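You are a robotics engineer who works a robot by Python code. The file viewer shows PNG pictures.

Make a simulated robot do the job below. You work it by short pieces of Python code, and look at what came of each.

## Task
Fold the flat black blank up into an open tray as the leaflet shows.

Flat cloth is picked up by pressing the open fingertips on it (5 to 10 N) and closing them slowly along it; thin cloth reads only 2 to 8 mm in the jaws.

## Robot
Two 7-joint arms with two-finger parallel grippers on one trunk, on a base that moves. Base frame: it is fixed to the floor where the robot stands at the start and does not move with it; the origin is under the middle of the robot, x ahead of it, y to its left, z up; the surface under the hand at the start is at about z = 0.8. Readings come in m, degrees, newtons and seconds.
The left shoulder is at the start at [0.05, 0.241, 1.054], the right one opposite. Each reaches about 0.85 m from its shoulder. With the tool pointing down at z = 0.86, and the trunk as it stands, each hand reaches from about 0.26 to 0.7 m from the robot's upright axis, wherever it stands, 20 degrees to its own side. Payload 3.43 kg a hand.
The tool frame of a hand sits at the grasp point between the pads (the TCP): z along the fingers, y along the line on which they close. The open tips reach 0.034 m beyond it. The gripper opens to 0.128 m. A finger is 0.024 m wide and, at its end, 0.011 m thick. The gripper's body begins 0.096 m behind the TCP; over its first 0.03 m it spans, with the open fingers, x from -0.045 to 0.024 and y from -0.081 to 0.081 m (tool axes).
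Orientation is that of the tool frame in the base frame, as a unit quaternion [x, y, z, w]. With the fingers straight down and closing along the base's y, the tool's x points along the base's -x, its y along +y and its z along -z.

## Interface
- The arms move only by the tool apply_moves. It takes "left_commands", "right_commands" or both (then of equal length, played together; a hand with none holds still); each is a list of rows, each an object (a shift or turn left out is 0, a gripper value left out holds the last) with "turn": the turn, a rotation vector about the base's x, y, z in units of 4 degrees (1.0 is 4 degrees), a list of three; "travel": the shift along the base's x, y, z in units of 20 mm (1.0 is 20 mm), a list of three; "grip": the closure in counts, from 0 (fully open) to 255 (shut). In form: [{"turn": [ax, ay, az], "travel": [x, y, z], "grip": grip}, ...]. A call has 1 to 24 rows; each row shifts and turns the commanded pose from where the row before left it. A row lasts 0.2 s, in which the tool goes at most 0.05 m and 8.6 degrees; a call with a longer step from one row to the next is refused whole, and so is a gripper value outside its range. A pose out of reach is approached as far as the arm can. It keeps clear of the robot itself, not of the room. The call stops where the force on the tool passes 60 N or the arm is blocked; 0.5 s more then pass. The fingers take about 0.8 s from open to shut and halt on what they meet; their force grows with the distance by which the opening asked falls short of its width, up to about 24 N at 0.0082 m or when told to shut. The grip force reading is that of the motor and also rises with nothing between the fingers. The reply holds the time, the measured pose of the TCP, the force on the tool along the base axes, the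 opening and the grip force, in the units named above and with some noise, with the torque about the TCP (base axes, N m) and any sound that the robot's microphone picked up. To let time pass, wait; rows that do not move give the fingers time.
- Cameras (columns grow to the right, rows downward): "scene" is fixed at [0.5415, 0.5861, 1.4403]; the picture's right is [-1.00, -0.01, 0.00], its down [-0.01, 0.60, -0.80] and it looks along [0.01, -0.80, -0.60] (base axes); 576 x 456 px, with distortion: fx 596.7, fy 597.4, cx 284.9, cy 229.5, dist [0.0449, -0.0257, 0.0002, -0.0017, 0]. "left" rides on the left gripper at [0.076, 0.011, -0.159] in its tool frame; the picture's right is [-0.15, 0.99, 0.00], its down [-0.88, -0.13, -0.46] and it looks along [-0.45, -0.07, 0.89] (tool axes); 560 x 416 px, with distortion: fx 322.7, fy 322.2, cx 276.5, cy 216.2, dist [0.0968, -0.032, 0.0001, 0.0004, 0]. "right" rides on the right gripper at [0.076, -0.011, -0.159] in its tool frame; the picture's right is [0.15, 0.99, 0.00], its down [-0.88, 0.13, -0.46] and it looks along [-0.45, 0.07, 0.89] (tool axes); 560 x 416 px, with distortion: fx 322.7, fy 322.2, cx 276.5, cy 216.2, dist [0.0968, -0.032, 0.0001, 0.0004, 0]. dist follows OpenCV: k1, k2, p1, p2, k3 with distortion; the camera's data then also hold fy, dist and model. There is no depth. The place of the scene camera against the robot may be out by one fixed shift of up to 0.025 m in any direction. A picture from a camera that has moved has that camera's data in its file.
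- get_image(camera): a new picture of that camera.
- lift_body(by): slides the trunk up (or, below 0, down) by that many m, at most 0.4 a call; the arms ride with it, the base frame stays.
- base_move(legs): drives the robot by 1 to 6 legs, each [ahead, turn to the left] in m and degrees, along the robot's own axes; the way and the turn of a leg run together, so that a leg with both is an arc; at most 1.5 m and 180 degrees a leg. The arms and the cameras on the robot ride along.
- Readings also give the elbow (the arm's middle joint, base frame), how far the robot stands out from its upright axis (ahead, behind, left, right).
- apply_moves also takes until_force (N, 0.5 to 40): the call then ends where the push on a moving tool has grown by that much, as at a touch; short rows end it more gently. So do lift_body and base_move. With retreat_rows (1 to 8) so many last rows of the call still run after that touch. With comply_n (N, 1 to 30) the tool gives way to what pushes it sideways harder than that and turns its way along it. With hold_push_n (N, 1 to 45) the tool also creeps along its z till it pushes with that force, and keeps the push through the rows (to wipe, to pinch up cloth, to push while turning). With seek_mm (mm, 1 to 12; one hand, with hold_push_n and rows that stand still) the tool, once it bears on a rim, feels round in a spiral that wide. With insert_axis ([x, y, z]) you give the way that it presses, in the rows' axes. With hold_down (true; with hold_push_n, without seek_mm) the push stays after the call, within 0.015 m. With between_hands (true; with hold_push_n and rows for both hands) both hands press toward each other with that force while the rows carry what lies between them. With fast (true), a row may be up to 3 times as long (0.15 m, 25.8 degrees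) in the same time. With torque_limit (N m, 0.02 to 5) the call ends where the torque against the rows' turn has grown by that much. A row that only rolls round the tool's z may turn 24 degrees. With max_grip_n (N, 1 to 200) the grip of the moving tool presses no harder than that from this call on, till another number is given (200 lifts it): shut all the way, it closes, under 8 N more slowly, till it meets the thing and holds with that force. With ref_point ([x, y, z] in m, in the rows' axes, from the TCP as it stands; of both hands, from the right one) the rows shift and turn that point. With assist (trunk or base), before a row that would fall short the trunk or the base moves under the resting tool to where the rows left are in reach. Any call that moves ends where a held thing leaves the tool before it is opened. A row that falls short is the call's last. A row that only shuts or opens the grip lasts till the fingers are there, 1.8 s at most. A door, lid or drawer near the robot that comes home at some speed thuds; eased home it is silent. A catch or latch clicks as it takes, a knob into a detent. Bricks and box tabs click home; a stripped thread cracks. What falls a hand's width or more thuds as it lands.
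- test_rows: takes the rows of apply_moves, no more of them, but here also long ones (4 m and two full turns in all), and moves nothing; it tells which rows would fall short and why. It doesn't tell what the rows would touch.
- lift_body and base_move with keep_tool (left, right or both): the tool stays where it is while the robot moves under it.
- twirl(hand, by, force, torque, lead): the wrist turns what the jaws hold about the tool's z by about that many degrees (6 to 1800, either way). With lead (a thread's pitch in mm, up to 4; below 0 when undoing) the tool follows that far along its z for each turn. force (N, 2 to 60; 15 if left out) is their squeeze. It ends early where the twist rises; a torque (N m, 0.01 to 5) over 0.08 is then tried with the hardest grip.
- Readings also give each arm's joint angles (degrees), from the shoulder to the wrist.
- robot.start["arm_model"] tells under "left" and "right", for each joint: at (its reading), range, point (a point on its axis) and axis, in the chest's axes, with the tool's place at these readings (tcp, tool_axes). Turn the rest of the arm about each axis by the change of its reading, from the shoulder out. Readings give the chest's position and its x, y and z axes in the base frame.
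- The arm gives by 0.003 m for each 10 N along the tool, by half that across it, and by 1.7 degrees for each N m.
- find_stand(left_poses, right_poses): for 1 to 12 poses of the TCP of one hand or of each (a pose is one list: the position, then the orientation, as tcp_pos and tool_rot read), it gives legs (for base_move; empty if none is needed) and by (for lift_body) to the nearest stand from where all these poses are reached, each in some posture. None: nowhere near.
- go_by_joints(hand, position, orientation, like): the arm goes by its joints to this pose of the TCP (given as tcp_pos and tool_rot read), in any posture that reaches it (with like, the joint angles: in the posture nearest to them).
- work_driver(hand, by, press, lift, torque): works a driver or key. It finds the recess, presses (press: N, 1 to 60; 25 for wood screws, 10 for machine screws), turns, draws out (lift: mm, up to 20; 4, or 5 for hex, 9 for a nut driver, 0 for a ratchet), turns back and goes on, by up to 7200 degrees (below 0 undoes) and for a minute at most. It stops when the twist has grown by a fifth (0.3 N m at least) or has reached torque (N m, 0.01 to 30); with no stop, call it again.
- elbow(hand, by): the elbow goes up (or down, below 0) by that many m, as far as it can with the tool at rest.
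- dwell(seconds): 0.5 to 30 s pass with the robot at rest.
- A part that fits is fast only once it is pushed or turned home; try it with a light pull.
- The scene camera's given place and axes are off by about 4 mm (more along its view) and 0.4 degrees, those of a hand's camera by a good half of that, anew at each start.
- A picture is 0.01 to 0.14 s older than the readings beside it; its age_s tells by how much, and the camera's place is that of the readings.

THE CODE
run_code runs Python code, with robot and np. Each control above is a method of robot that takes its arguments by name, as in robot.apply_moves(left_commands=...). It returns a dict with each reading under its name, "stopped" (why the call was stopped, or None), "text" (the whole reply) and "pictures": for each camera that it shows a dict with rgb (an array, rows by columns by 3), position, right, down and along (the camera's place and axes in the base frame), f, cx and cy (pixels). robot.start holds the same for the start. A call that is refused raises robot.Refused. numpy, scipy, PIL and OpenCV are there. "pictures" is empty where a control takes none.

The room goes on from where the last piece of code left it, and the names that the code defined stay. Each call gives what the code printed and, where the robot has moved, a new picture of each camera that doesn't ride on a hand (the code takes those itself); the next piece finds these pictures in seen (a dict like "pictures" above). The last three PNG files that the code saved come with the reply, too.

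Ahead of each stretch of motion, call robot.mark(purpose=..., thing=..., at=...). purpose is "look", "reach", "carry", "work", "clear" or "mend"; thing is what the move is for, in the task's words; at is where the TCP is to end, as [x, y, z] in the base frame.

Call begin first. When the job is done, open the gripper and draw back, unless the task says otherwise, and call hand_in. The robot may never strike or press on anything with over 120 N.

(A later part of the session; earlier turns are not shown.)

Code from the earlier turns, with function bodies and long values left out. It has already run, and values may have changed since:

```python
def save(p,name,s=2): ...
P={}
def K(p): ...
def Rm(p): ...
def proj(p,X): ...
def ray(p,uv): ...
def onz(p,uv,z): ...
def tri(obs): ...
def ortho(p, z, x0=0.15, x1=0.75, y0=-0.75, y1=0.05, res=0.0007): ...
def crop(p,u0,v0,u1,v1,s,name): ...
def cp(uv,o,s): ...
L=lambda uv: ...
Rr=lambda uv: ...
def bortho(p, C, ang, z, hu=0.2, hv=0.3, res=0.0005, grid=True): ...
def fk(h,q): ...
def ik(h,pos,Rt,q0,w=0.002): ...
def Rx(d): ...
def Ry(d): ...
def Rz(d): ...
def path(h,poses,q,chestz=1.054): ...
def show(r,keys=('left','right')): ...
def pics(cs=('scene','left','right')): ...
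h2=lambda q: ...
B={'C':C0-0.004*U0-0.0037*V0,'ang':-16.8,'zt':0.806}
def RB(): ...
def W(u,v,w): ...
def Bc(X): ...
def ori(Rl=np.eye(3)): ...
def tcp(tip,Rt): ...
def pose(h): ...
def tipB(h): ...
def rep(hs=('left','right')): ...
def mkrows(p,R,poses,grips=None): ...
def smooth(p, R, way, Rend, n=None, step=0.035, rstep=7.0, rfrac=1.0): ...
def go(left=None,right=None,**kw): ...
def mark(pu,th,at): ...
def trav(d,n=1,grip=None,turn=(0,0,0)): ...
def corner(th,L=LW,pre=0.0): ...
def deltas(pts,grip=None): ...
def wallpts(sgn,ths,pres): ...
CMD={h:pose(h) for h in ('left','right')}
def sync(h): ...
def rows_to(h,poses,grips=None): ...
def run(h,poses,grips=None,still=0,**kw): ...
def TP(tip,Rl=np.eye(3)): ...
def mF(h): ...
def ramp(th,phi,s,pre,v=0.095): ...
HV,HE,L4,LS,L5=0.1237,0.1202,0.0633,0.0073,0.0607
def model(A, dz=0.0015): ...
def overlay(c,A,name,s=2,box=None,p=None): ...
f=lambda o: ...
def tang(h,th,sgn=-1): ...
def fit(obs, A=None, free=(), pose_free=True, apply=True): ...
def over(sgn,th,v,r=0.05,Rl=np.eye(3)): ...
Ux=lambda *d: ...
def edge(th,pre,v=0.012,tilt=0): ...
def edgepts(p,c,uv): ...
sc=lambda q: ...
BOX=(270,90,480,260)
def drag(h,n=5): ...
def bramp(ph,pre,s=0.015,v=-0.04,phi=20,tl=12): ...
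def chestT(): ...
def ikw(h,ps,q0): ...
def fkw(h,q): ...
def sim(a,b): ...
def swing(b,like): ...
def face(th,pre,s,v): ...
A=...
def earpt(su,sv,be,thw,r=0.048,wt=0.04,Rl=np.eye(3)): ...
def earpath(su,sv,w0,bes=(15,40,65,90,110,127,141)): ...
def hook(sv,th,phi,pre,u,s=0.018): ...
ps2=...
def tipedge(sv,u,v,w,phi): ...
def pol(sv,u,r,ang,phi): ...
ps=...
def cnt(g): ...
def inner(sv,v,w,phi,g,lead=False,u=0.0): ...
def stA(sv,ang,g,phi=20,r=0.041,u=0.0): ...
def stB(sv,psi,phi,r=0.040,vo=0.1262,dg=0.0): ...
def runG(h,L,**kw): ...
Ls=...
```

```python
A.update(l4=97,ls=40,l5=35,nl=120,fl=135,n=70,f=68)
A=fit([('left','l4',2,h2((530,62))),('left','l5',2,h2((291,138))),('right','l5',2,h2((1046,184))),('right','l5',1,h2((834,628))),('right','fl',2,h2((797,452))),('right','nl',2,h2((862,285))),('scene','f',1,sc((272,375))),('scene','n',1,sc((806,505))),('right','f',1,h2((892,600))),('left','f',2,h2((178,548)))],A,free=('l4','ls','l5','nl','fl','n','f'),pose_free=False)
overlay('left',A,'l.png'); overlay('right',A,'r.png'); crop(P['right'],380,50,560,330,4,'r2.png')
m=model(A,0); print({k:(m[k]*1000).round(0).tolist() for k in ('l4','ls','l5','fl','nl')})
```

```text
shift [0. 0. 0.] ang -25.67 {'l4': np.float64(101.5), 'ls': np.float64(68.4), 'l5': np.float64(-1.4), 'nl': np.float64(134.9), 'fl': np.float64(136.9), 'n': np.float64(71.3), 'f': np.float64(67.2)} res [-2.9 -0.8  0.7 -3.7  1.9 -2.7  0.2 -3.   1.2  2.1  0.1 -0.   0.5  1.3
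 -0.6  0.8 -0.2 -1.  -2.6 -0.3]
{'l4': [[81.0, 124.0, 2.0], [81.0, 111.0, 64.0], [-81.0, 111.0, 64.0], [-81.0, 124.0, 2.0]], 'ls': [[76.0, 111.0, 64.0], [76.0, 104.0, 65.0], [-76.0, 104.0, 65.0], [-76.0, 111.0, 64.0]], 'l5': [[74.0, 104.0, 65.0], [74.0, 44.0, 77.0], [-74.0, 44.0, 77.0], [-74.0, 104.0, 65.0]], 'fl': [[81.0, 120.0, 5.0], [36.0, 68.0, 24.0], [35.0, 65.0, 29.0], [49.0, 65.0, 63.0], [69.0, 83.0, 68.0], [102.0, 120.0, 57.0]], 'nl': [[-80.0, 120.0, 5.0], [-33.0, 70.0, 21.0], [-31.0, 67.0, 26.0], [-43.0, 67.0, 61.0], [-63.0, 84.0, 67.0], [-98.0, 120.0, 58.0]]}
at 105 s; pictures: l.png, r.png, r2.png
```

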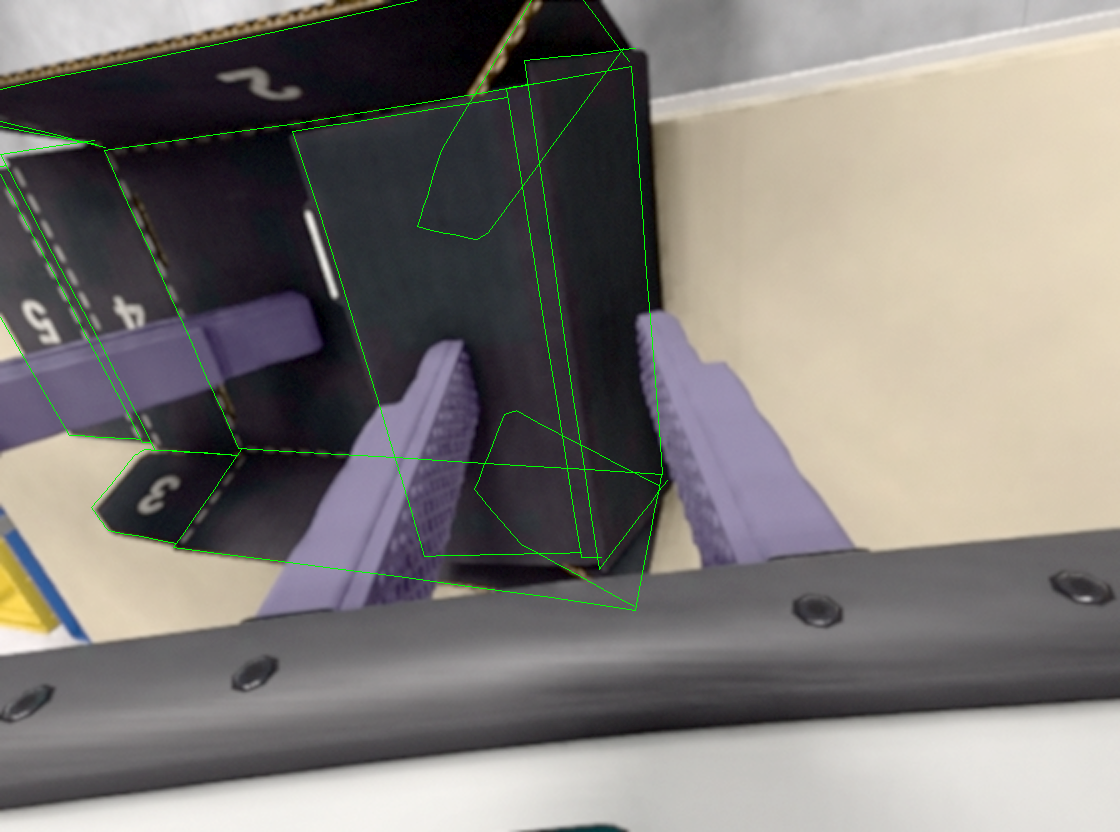

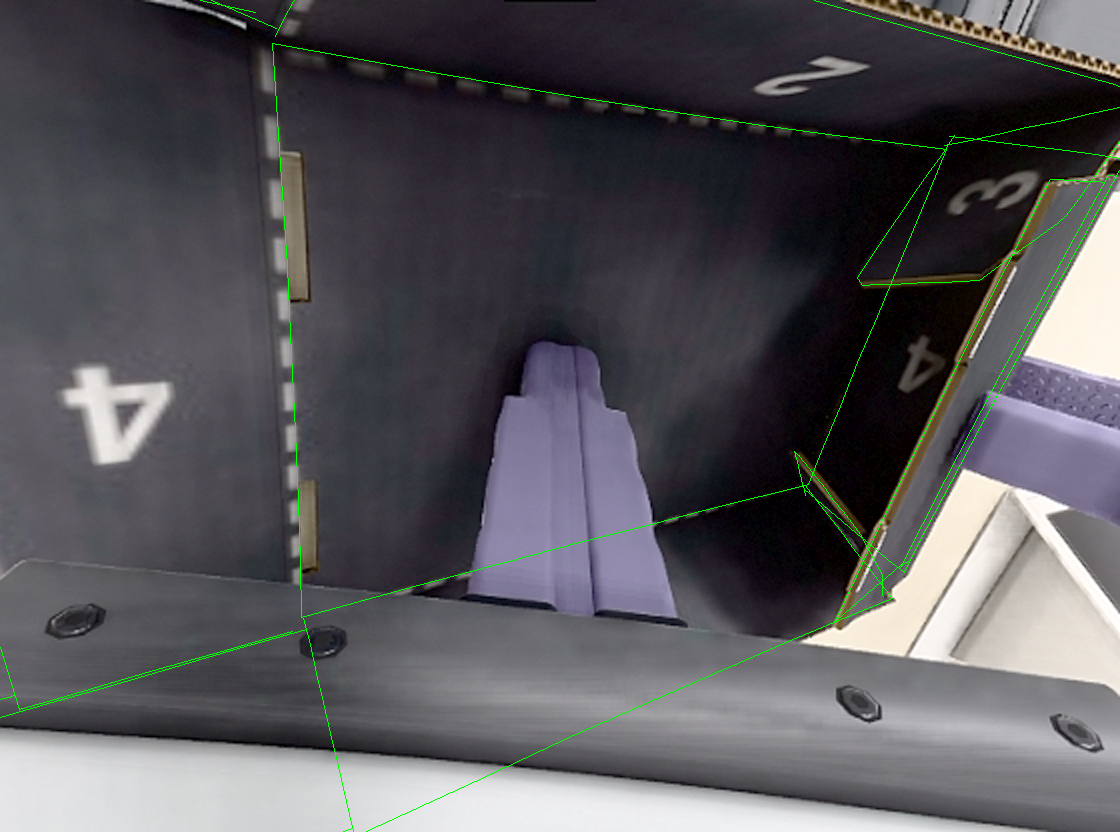

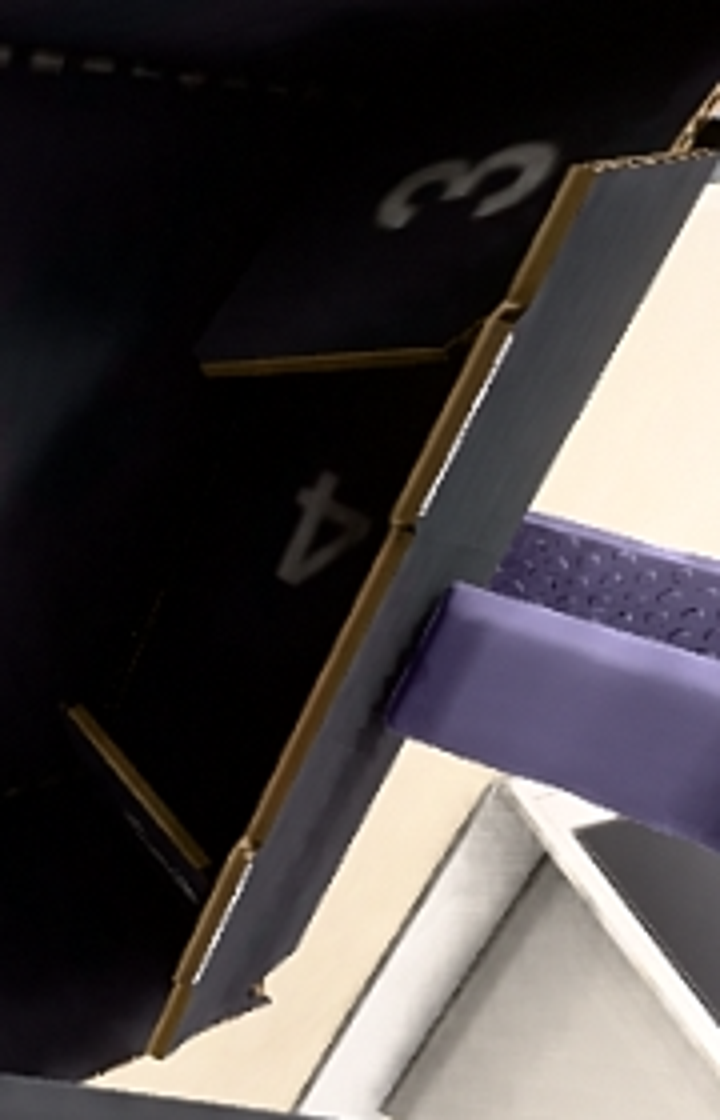

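```python
Ls=[inner(1,0.0775,0.0675,20,0.0525),inner(1,0.083,0.0695,20,0.046),inner(1,0.089,0.0695,20,0.0405)]
mark('mend','inner wall 5 (left)',Ls[-1][0][0])
runG('left',Ls,still=3); rep(); print(mF('left'))
pics(); A.update(l4=90,ls=82,l5=0,nl=125,fl=130); overlay('left',A,'l.png'); overlay('right',A,'r.png')
```

```text
t 106.0 stopped: None []
  left tip [  2.  105.6  67.4] rot [-20.6  -0.5  -0.1] F [-0.1 -1.6  5.6] T [-0.28  0.04  0.04] w 0.0416 gf 2.4 q [96, 44, -87, 99, -70, 82, -133]
  right tip [  2.2 -43.8   5.1] rot [31.2 -0.7 -0.1] F [-4.1 -4.5 32.9] T [0.16 0.17 0.02] w 0.0 gf 18.6 q [69, 41, -68, 112, -94, 73, -105]
[ 0.14 -1.89  6.92]
at 106 s; pictures: scene, l.png, r.png
```

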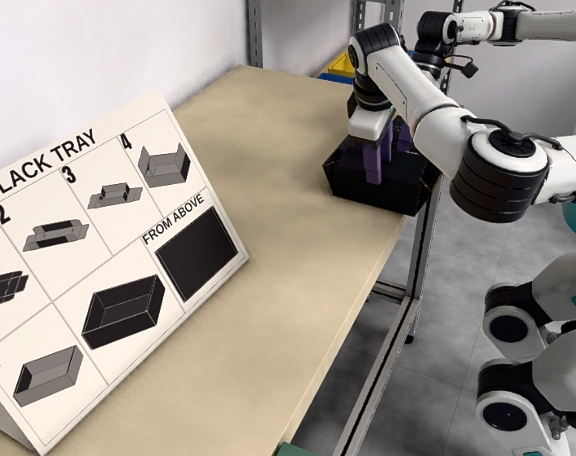

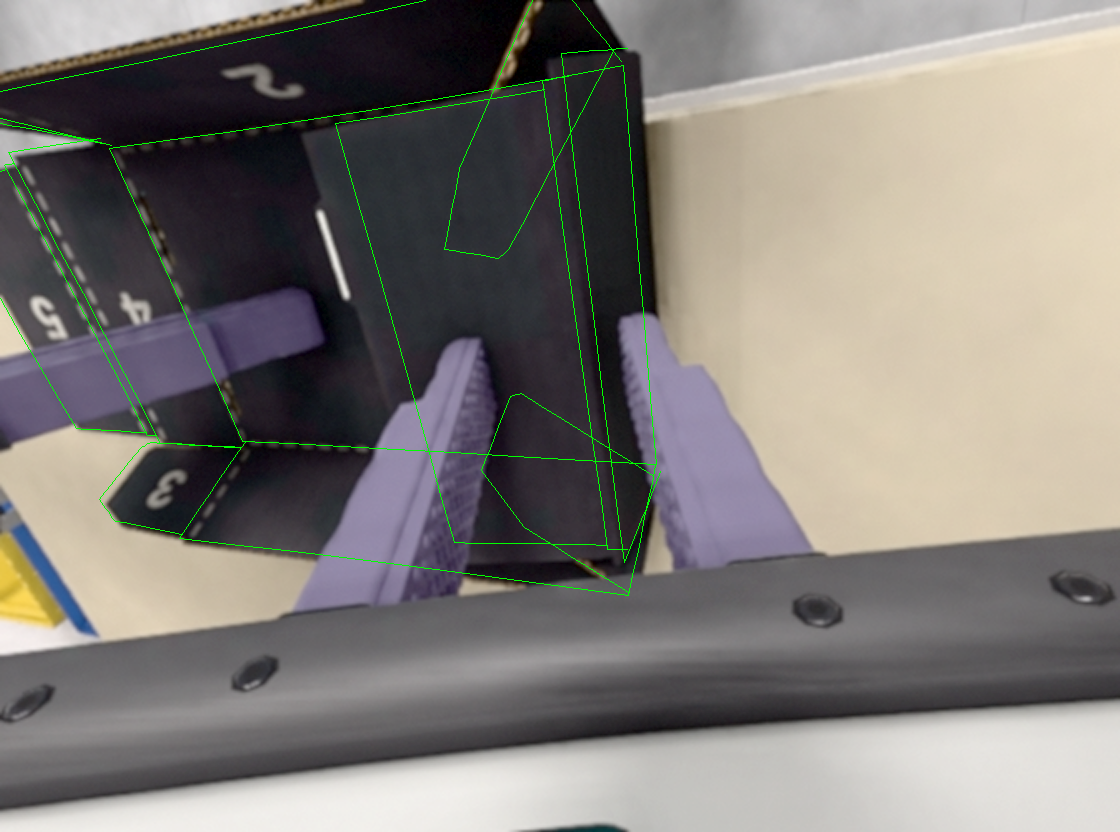

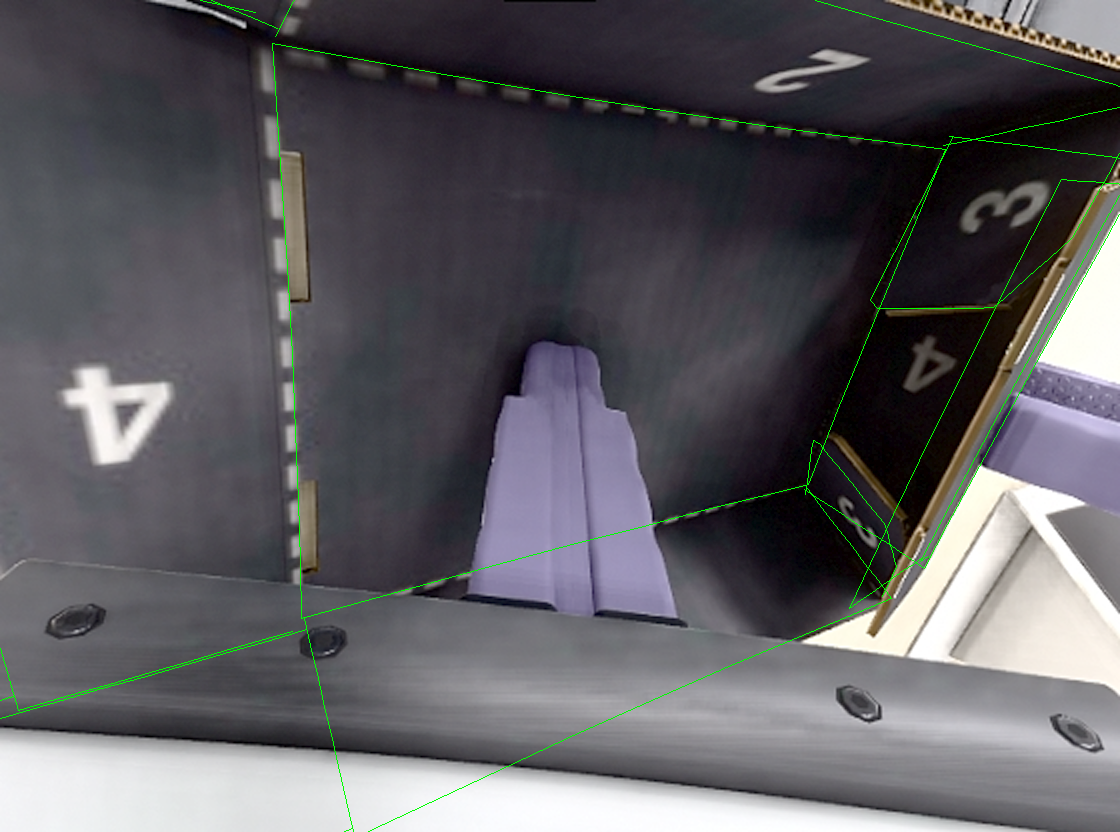

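```python
RP=Rx(40)
mark('reach','side wall 2 (near)',TP((-0.124,0.055,0.042),RP)[0])
go(right=trav((0,0,0.02))+trav((-0.004,0.004,0.028),turn=(2,0,0))+trav((-0.014,0.01,0.028),turn=(3,0,0))); sync('right'); rep()
pr=[TP((-0.05,-0.008,0.08),Rx(38)),TP((-0.088,0.018,0.082),RP),TP((-0.12,0.04,0.072),RP),TP((-0.127,0.052,0.052),RP),TP((-0.122,0.055,0.042),RP)]
pr2=[TP((-0.108,0.055,0.042),RP),TP((-0.098,0.055,0.042),RP),TP((-0.0915,0.055,0.042),RP)]
tr=robot.test_rows(right_commands=rows_to('right',pr+pr2))['text']; print(tr)
if 'every row' in tr:
    run('right',pr); rep()
    mark('work','side wall 2 (near)',pr2[-1][0])
    Ls=[inner(1,0.090,0.0695,20,0.0405),inner(1,0.091,0.0695,20,0.0405),inner(1,0.092,0.0695,20,0.0405)]
    go(rows_to('left',[x[0] for x in Ls])+trav((0,0,0),2),rows_to('right',pr2)+trav((0,0,0),2)); CMD['left']=Ls[-1][0]; CMD['right']=pr2[-1]; rep(); print(mF('left'),mF('right'))
    pics(); A.update(l4=91,ls=76,l5=0,nl=95,fl=122,n=90); overlay('left',A,'l.png'); overlay('right',A,'r.png'); overlay('scene',A,'s.png',5,BOX)
```

```text
t 107.8 stopped: None []
  left tip [  1.8 104.4  66.9] rot [-20.5  -0.2  -0.2] F [-1.1 -1.9  7.8] T [-0.28  0.07 -0.03] w 0.0416 gf 1.7 q [97, 44, -87, 99, -70, 82, -133]
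  right tip [-15.6 -26.   62.4] rot [35.  -0.  -0.6] F [0.1 0.6 0.1] T [-0.03  0.04 -0.01] w 0.0 gf 18.4 q [73, 40, -64, 115, -89, 75, -100]
every row is in reach
t 109.8 stopped: None []
  left tip [  1.9 104.3  66.6] rot [-20.5  -0.2  -0.2] F [-2.2 -1.   8.5] T [-0.32  0.07 -0.03] w 0.0416 gf 2.4 q [97, 44, -87, 99, -70, 82, -133]
  right tip [-120.4   53.2   42.7] rot [40.  -0.5 -0.1] F [-1.1 -0.1  0.6] T [-0.03 -0.    0.02] w 0.0 gf 18.8 q [70, 29, -71, 129, -108, 69, -76]
t 110.9 stopped: None []
  left tip [  3.1 110.9  64.2] rot [-20.4  -0.6   0.1] F [1.  3.7 9.3] T [-0.15  0.02  0.  ] w 0.0406 gf 0.0 q [97, 45, -87, 99, -70, 82, -134]
  right tip [-89.3  54.7  44.1] rot [40.  -0.2 -0. ] F [-3.5 -0.4  1.5] T [-0.02  0.01  0.03] w 0.0 gf 18.7 q [70, 30, -70, 124, -105, 68, -82]
[0.99 3.23 8.24] [-3.52 -0.26  1.41]
at 111 s; pictures: scene, l.png, r.png, s.png
```

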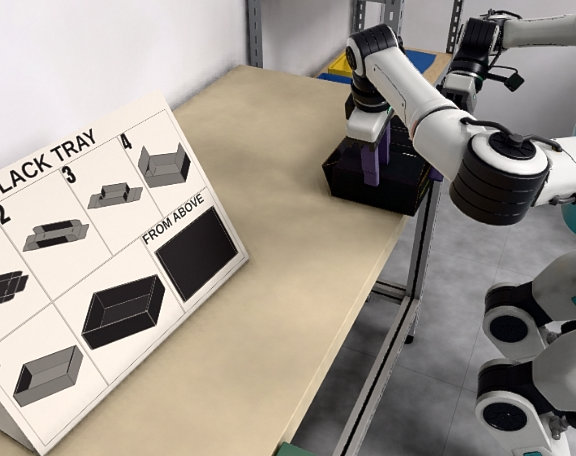

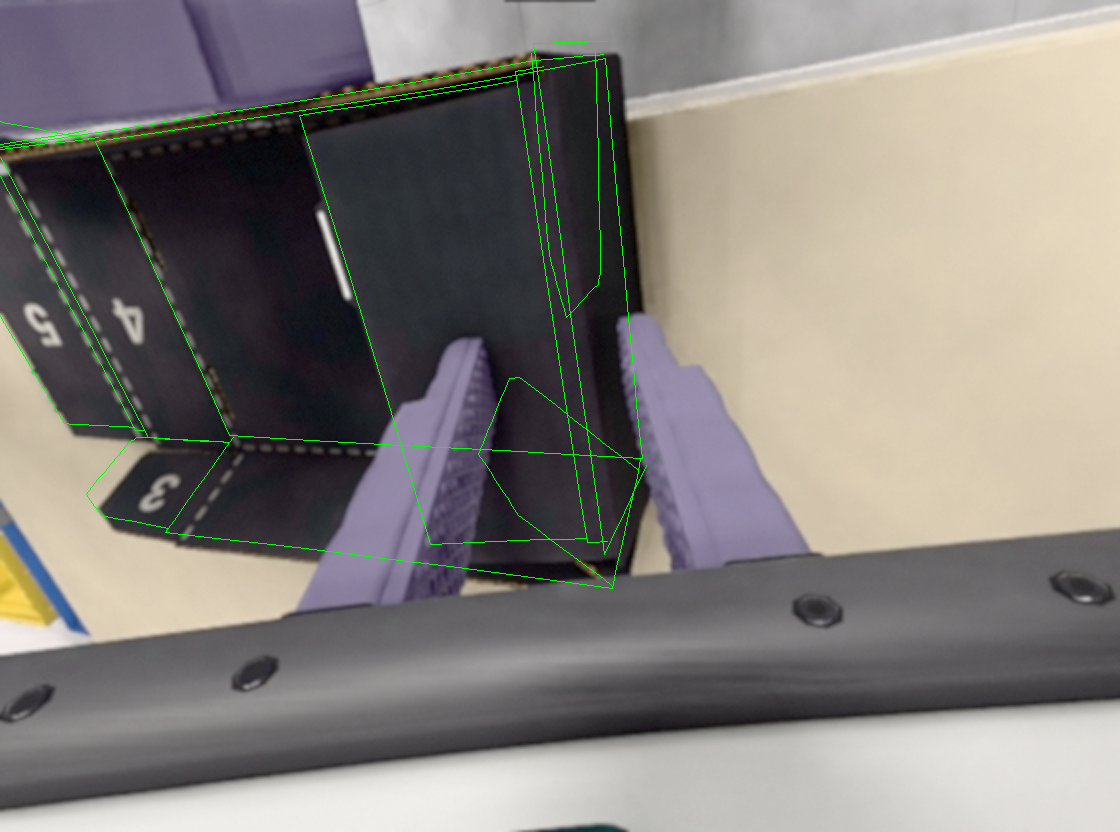

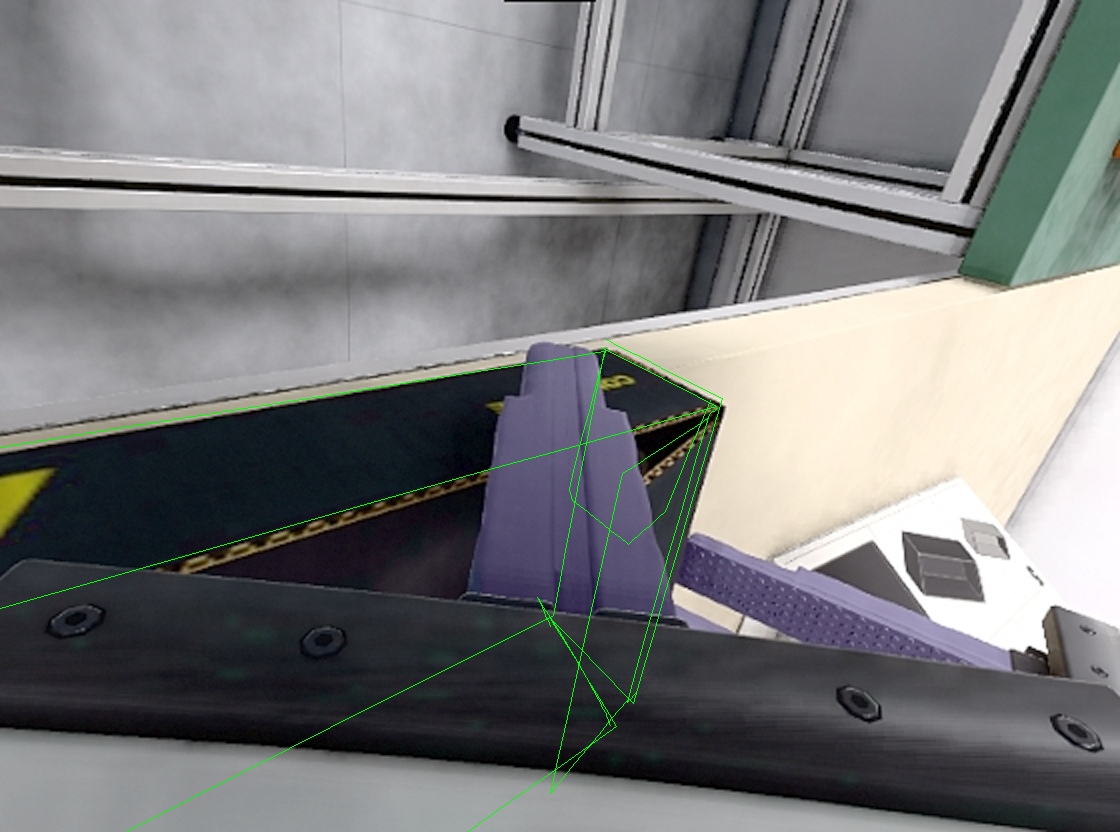

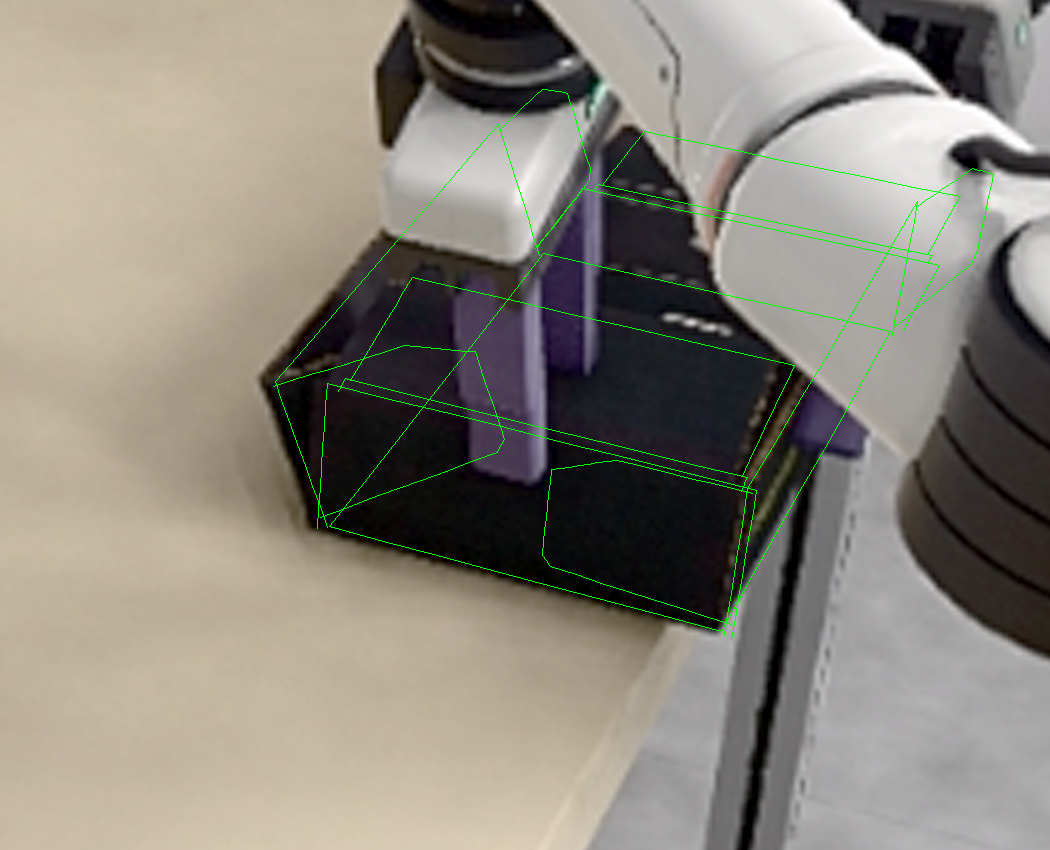

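```python
B['C']=B['C']+RB()@np.array([0.003,0.003,0])
mark('reach','side wall 2 (far)',TP((0.127,0.055,0.043),RP)[0])
pr=[TP((-0.106,0.05,0.046),RP),TP((-0.112,0.04,0.068),RP),TP((-0.092,0.022,0.084),RP),TP((-0.052,0.005,0.086),RP),TP((-0.012,-0.002,0.086),RP),TP((0.025,0.0,0.086),RP)]
run('right',pr); rep()
pics(); A.update(n=84); overlay('left',A,'l.png'); overlay('right',A,'r.png'); overlay('scene',A,'s.png',5,BOX)
```

```text
t 113.5 stopped: None []
  left tip [  0.  107.6  63.8] rot [-20.4  -0.6   0.1] F [0.5 1.9 8.5] T [-0.2   0.05  0.01] w 0.0407 gf 0.0 q [97, 45, -87, 99, -70, 82, -134]
  right tip [25.8 -1.8 88.2] rot [39.9 -0.3 -0.1] F [-0.3 -0.4 -0.4] T [-0.    0.03  0.  ] w 0.0 gf 18.7 q [74, 36, -62, 105, -87, 73, -107]
at 114 s; pictures: scene, l.png, r.png, s.png
```

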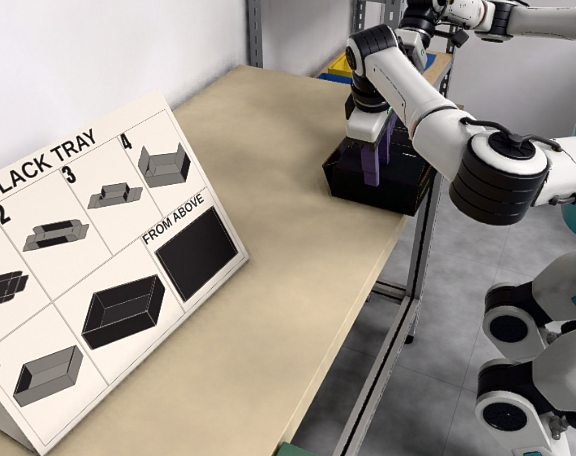

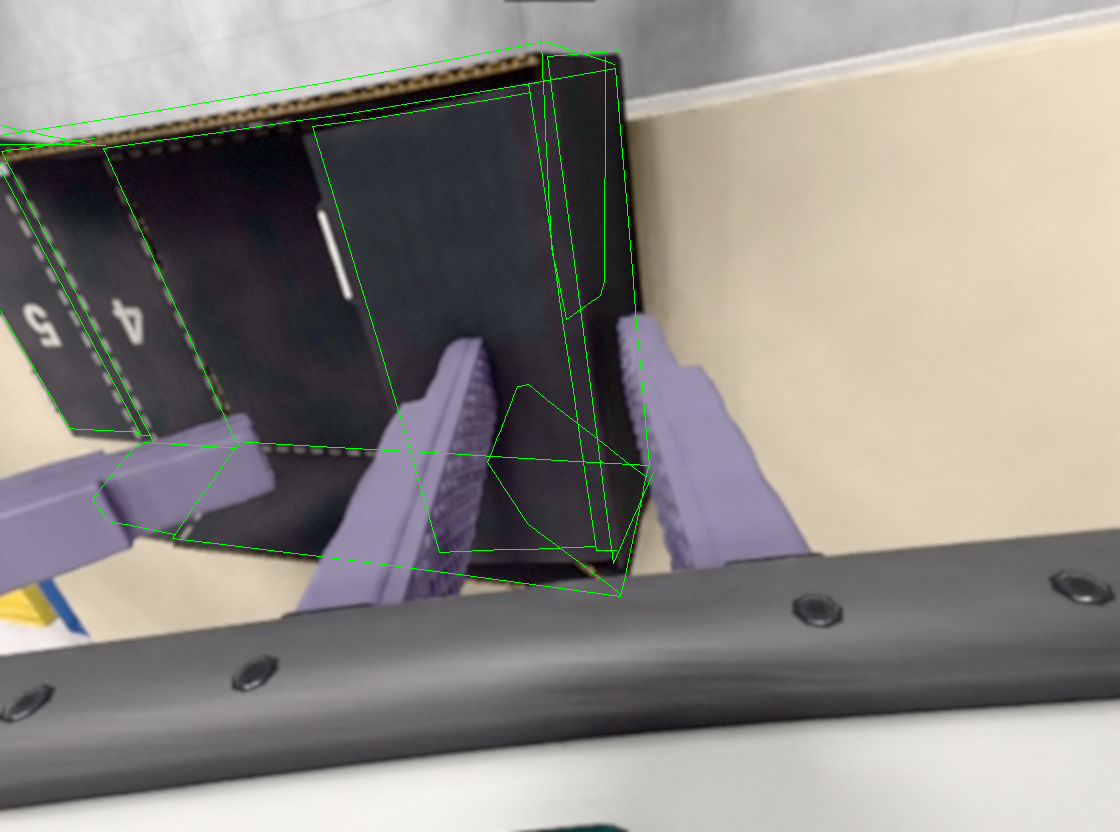

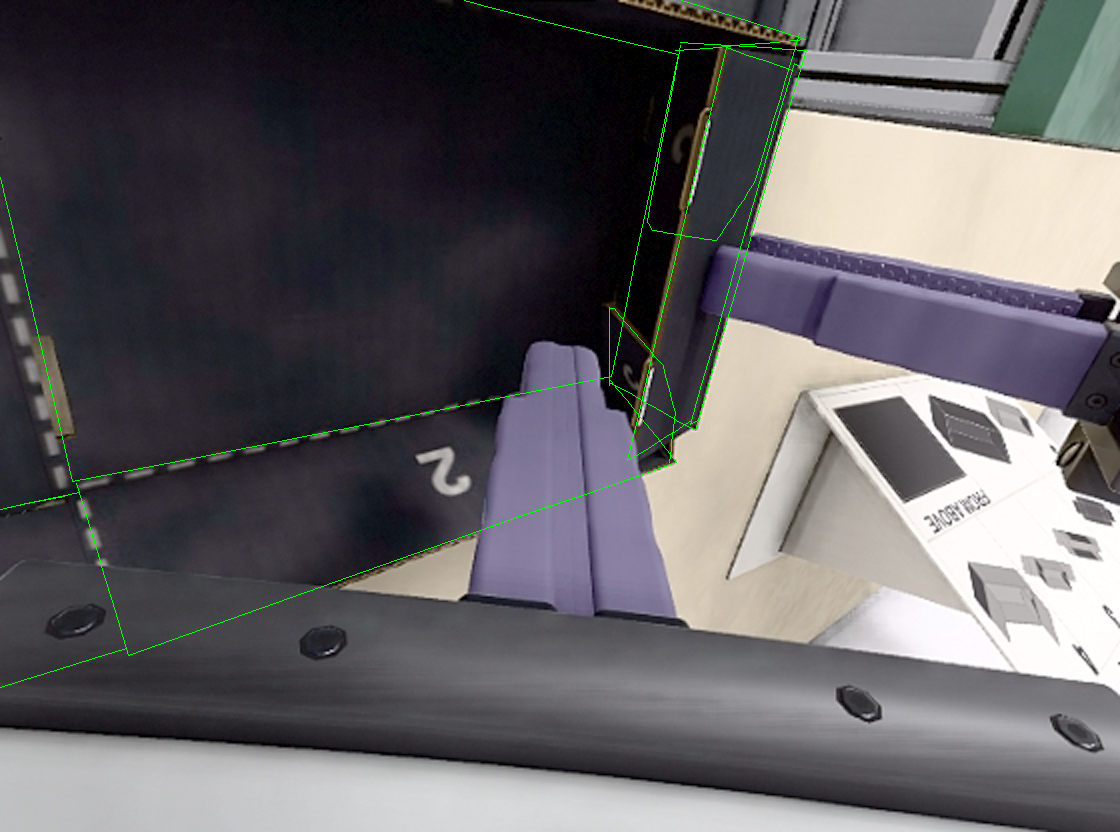

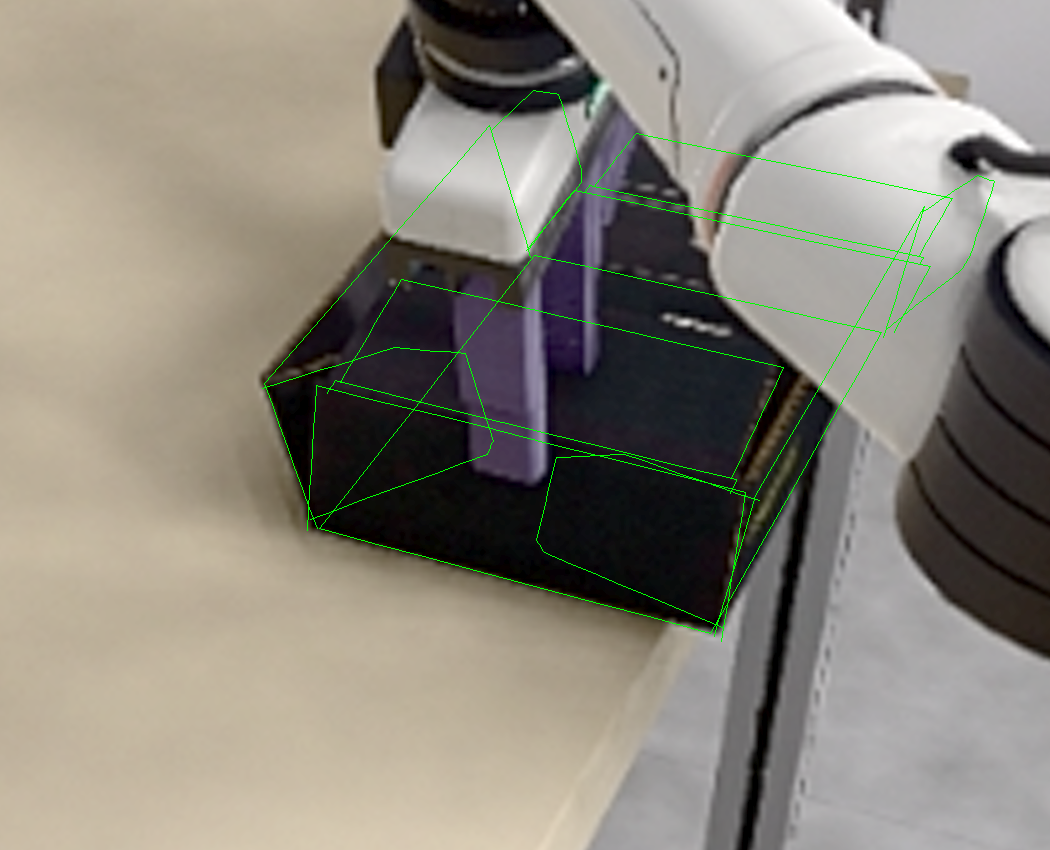

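```python
pr=[TP((0.06,0.01,0.085),RP),TP((0.098,0.028,0.082),RP),TP((0.124,0.044,0.07),RP),TP((0.128,0.053,0.052),RP),TP((0.122,0.055,0.042),RP)]
pr2=[TP((0.108,0.055,0.042),RP),TP((0.098,0.055,0.042),RP),TP((0.0915,0.055,0.042),RP)]
tr=robot.test_rows(right_commands=rows_to('right',pr+pr2))['text']; print(tr)
if 'every row' in tr:
    run('right',pr)
    mark('work','side wall 2 (far)',pr2[-1][0])
    run('right',pr2,still=2); rep(); print(mF('left'),mF('right'))
    pics(); A.update(l4=91,ls=82,l5=0,nl=92,fl=92,n=88,f=90); overlay('left',A,'l.png'); overlay('right',A,'r.png'); overlay('scene',A,'s.png',5,BOX)
```

```text
every row is in reach
t 116.2 stopped: None []
  left tip [ -1.9 107.2  63. ] rot [-20.   -0.2   0.1] F [ 0.  -0.3  2.3] T [-0.12  0.01 -0.01] w 0.0411 gf 0.8 q [96, 44, -87, 99, -71, 82, -133]
  right tip [94.2 53.4 43.8] rot [39.9 -0.3 -0.3] F [ 0.7 -0.2  1.1] T [-0.04 -0.02  0.  ] w 0.0 gf 19.0 q [73, 22, -65, 82, -90, 70, -118]
[ 0.17 -0.36  3.79] [0.85 0.3  0.6 ]
at 116 s; pictures: scene, l.png, r.png, s.png
```

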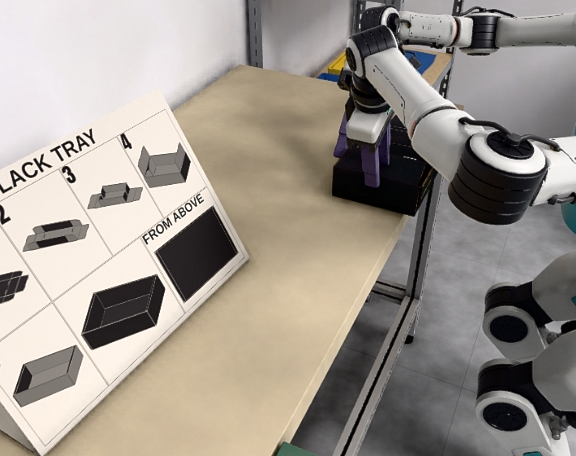

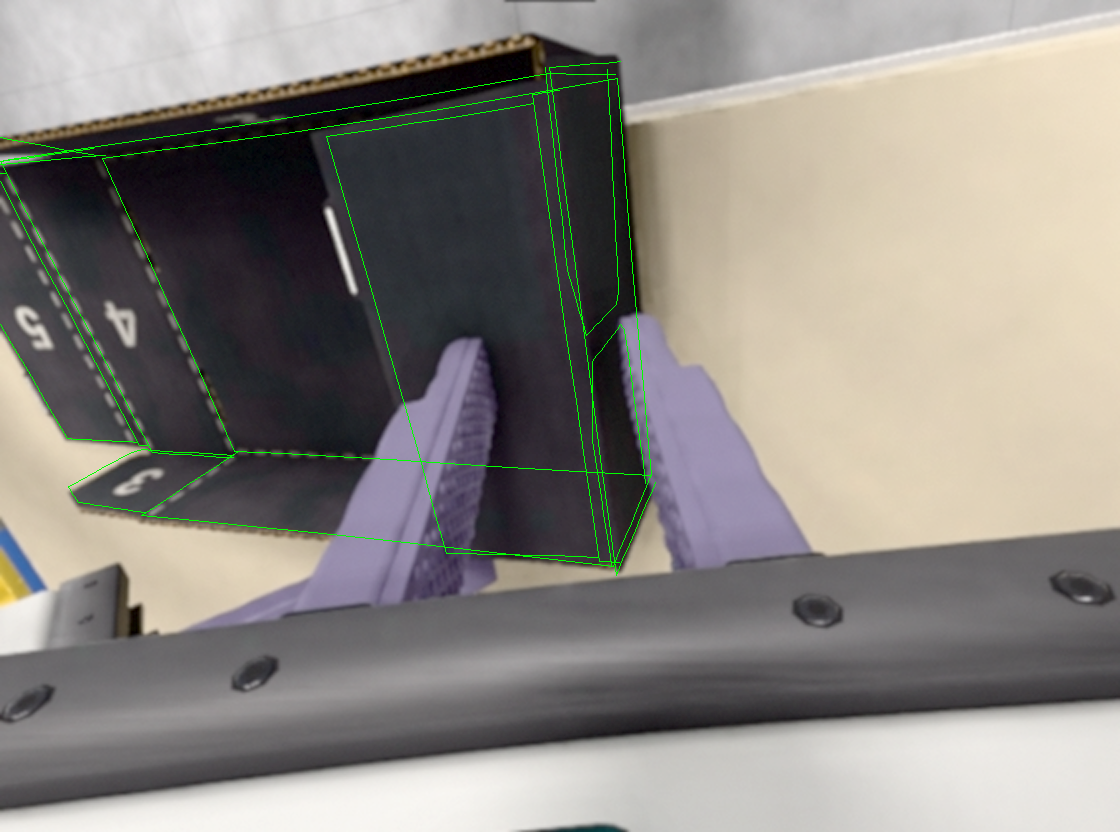

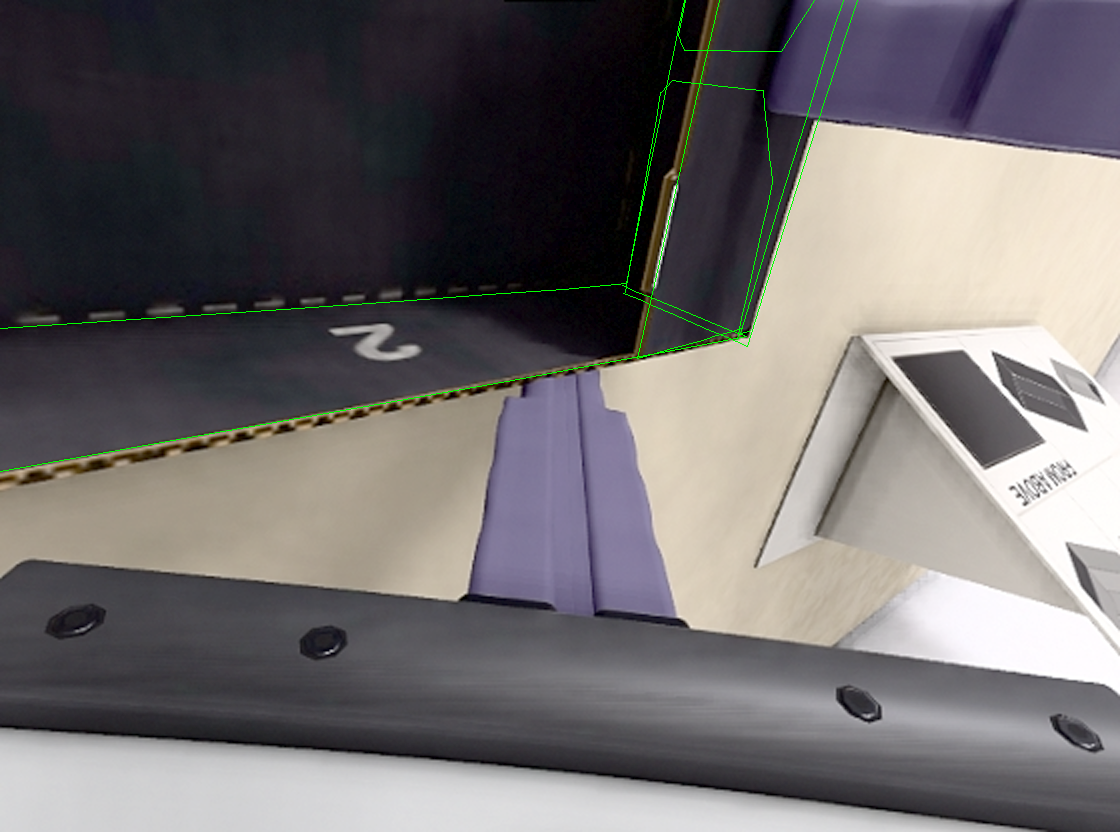

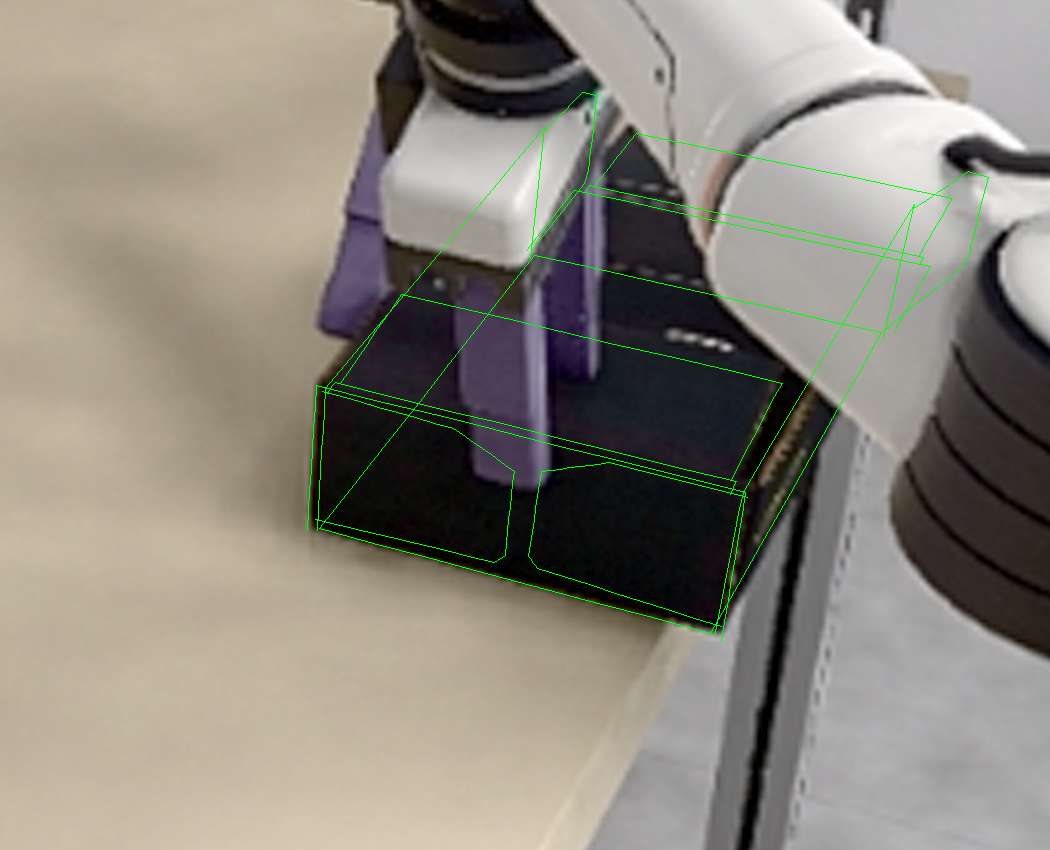

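```python
B['C']=B['C']+RB()@np.array([-0.0015,0,0])
Ls=[stB(1,85,20,0.030),stB(1,73,18,0.032),stB(1,60,15,0.035),stB(1,47,12,0.038),stB(1,35,9,0.040)]
for (p_,R_),c in Ls: print((Bc(p_+0.034*R_[:,2])*1000).round(1),round(c))
mark('work','inner wall 5 (left)',Ls[-1][0][0])
runG('left',Ls,still=3); rep(); print(mF('left'),mF('right'))
pics(); A.update(l4=90,ls=88,l5=55,nl=90,fl=90,n=86,f=89); overlay('left',A,'l.png'); overlay('right',A,'r.png'); overlay('scene',A,'s.png',5,BOX)
```

```text
[ -0.  106.3  56.4] 171
[  0.  105.8  50.2] 169
[ -0.  105.8  43.1] 171
[  0.  106.9  35.9] 176
[  0.  109.2  30.2] 186
t 117.9 stopped: None []
  left tip [  2.4 106.9  31.1] rot [-9.4 -0.2  0.1] F [-0.6 -1.1  3.6] T [-0.08  0.05 -0.02] w 0.0344 gf 1.3 q [98, 38, -92, 99, -78, 84, -127]
  right tip [95.7 53.5 44.2] rot [40.  -0.4 -0.1] F [ 1.3  0.4 -0.1] T [-0.01  0.02  0.01] w 0.0 gf 19.1 q [73, 22, -65, 82, -90, 70, -118]
[-0.33 -1.55  3.82] [ 0.06 -0.05 -0.01]
at 118 s; pictures: scene, l.png, r.png, s.png
```

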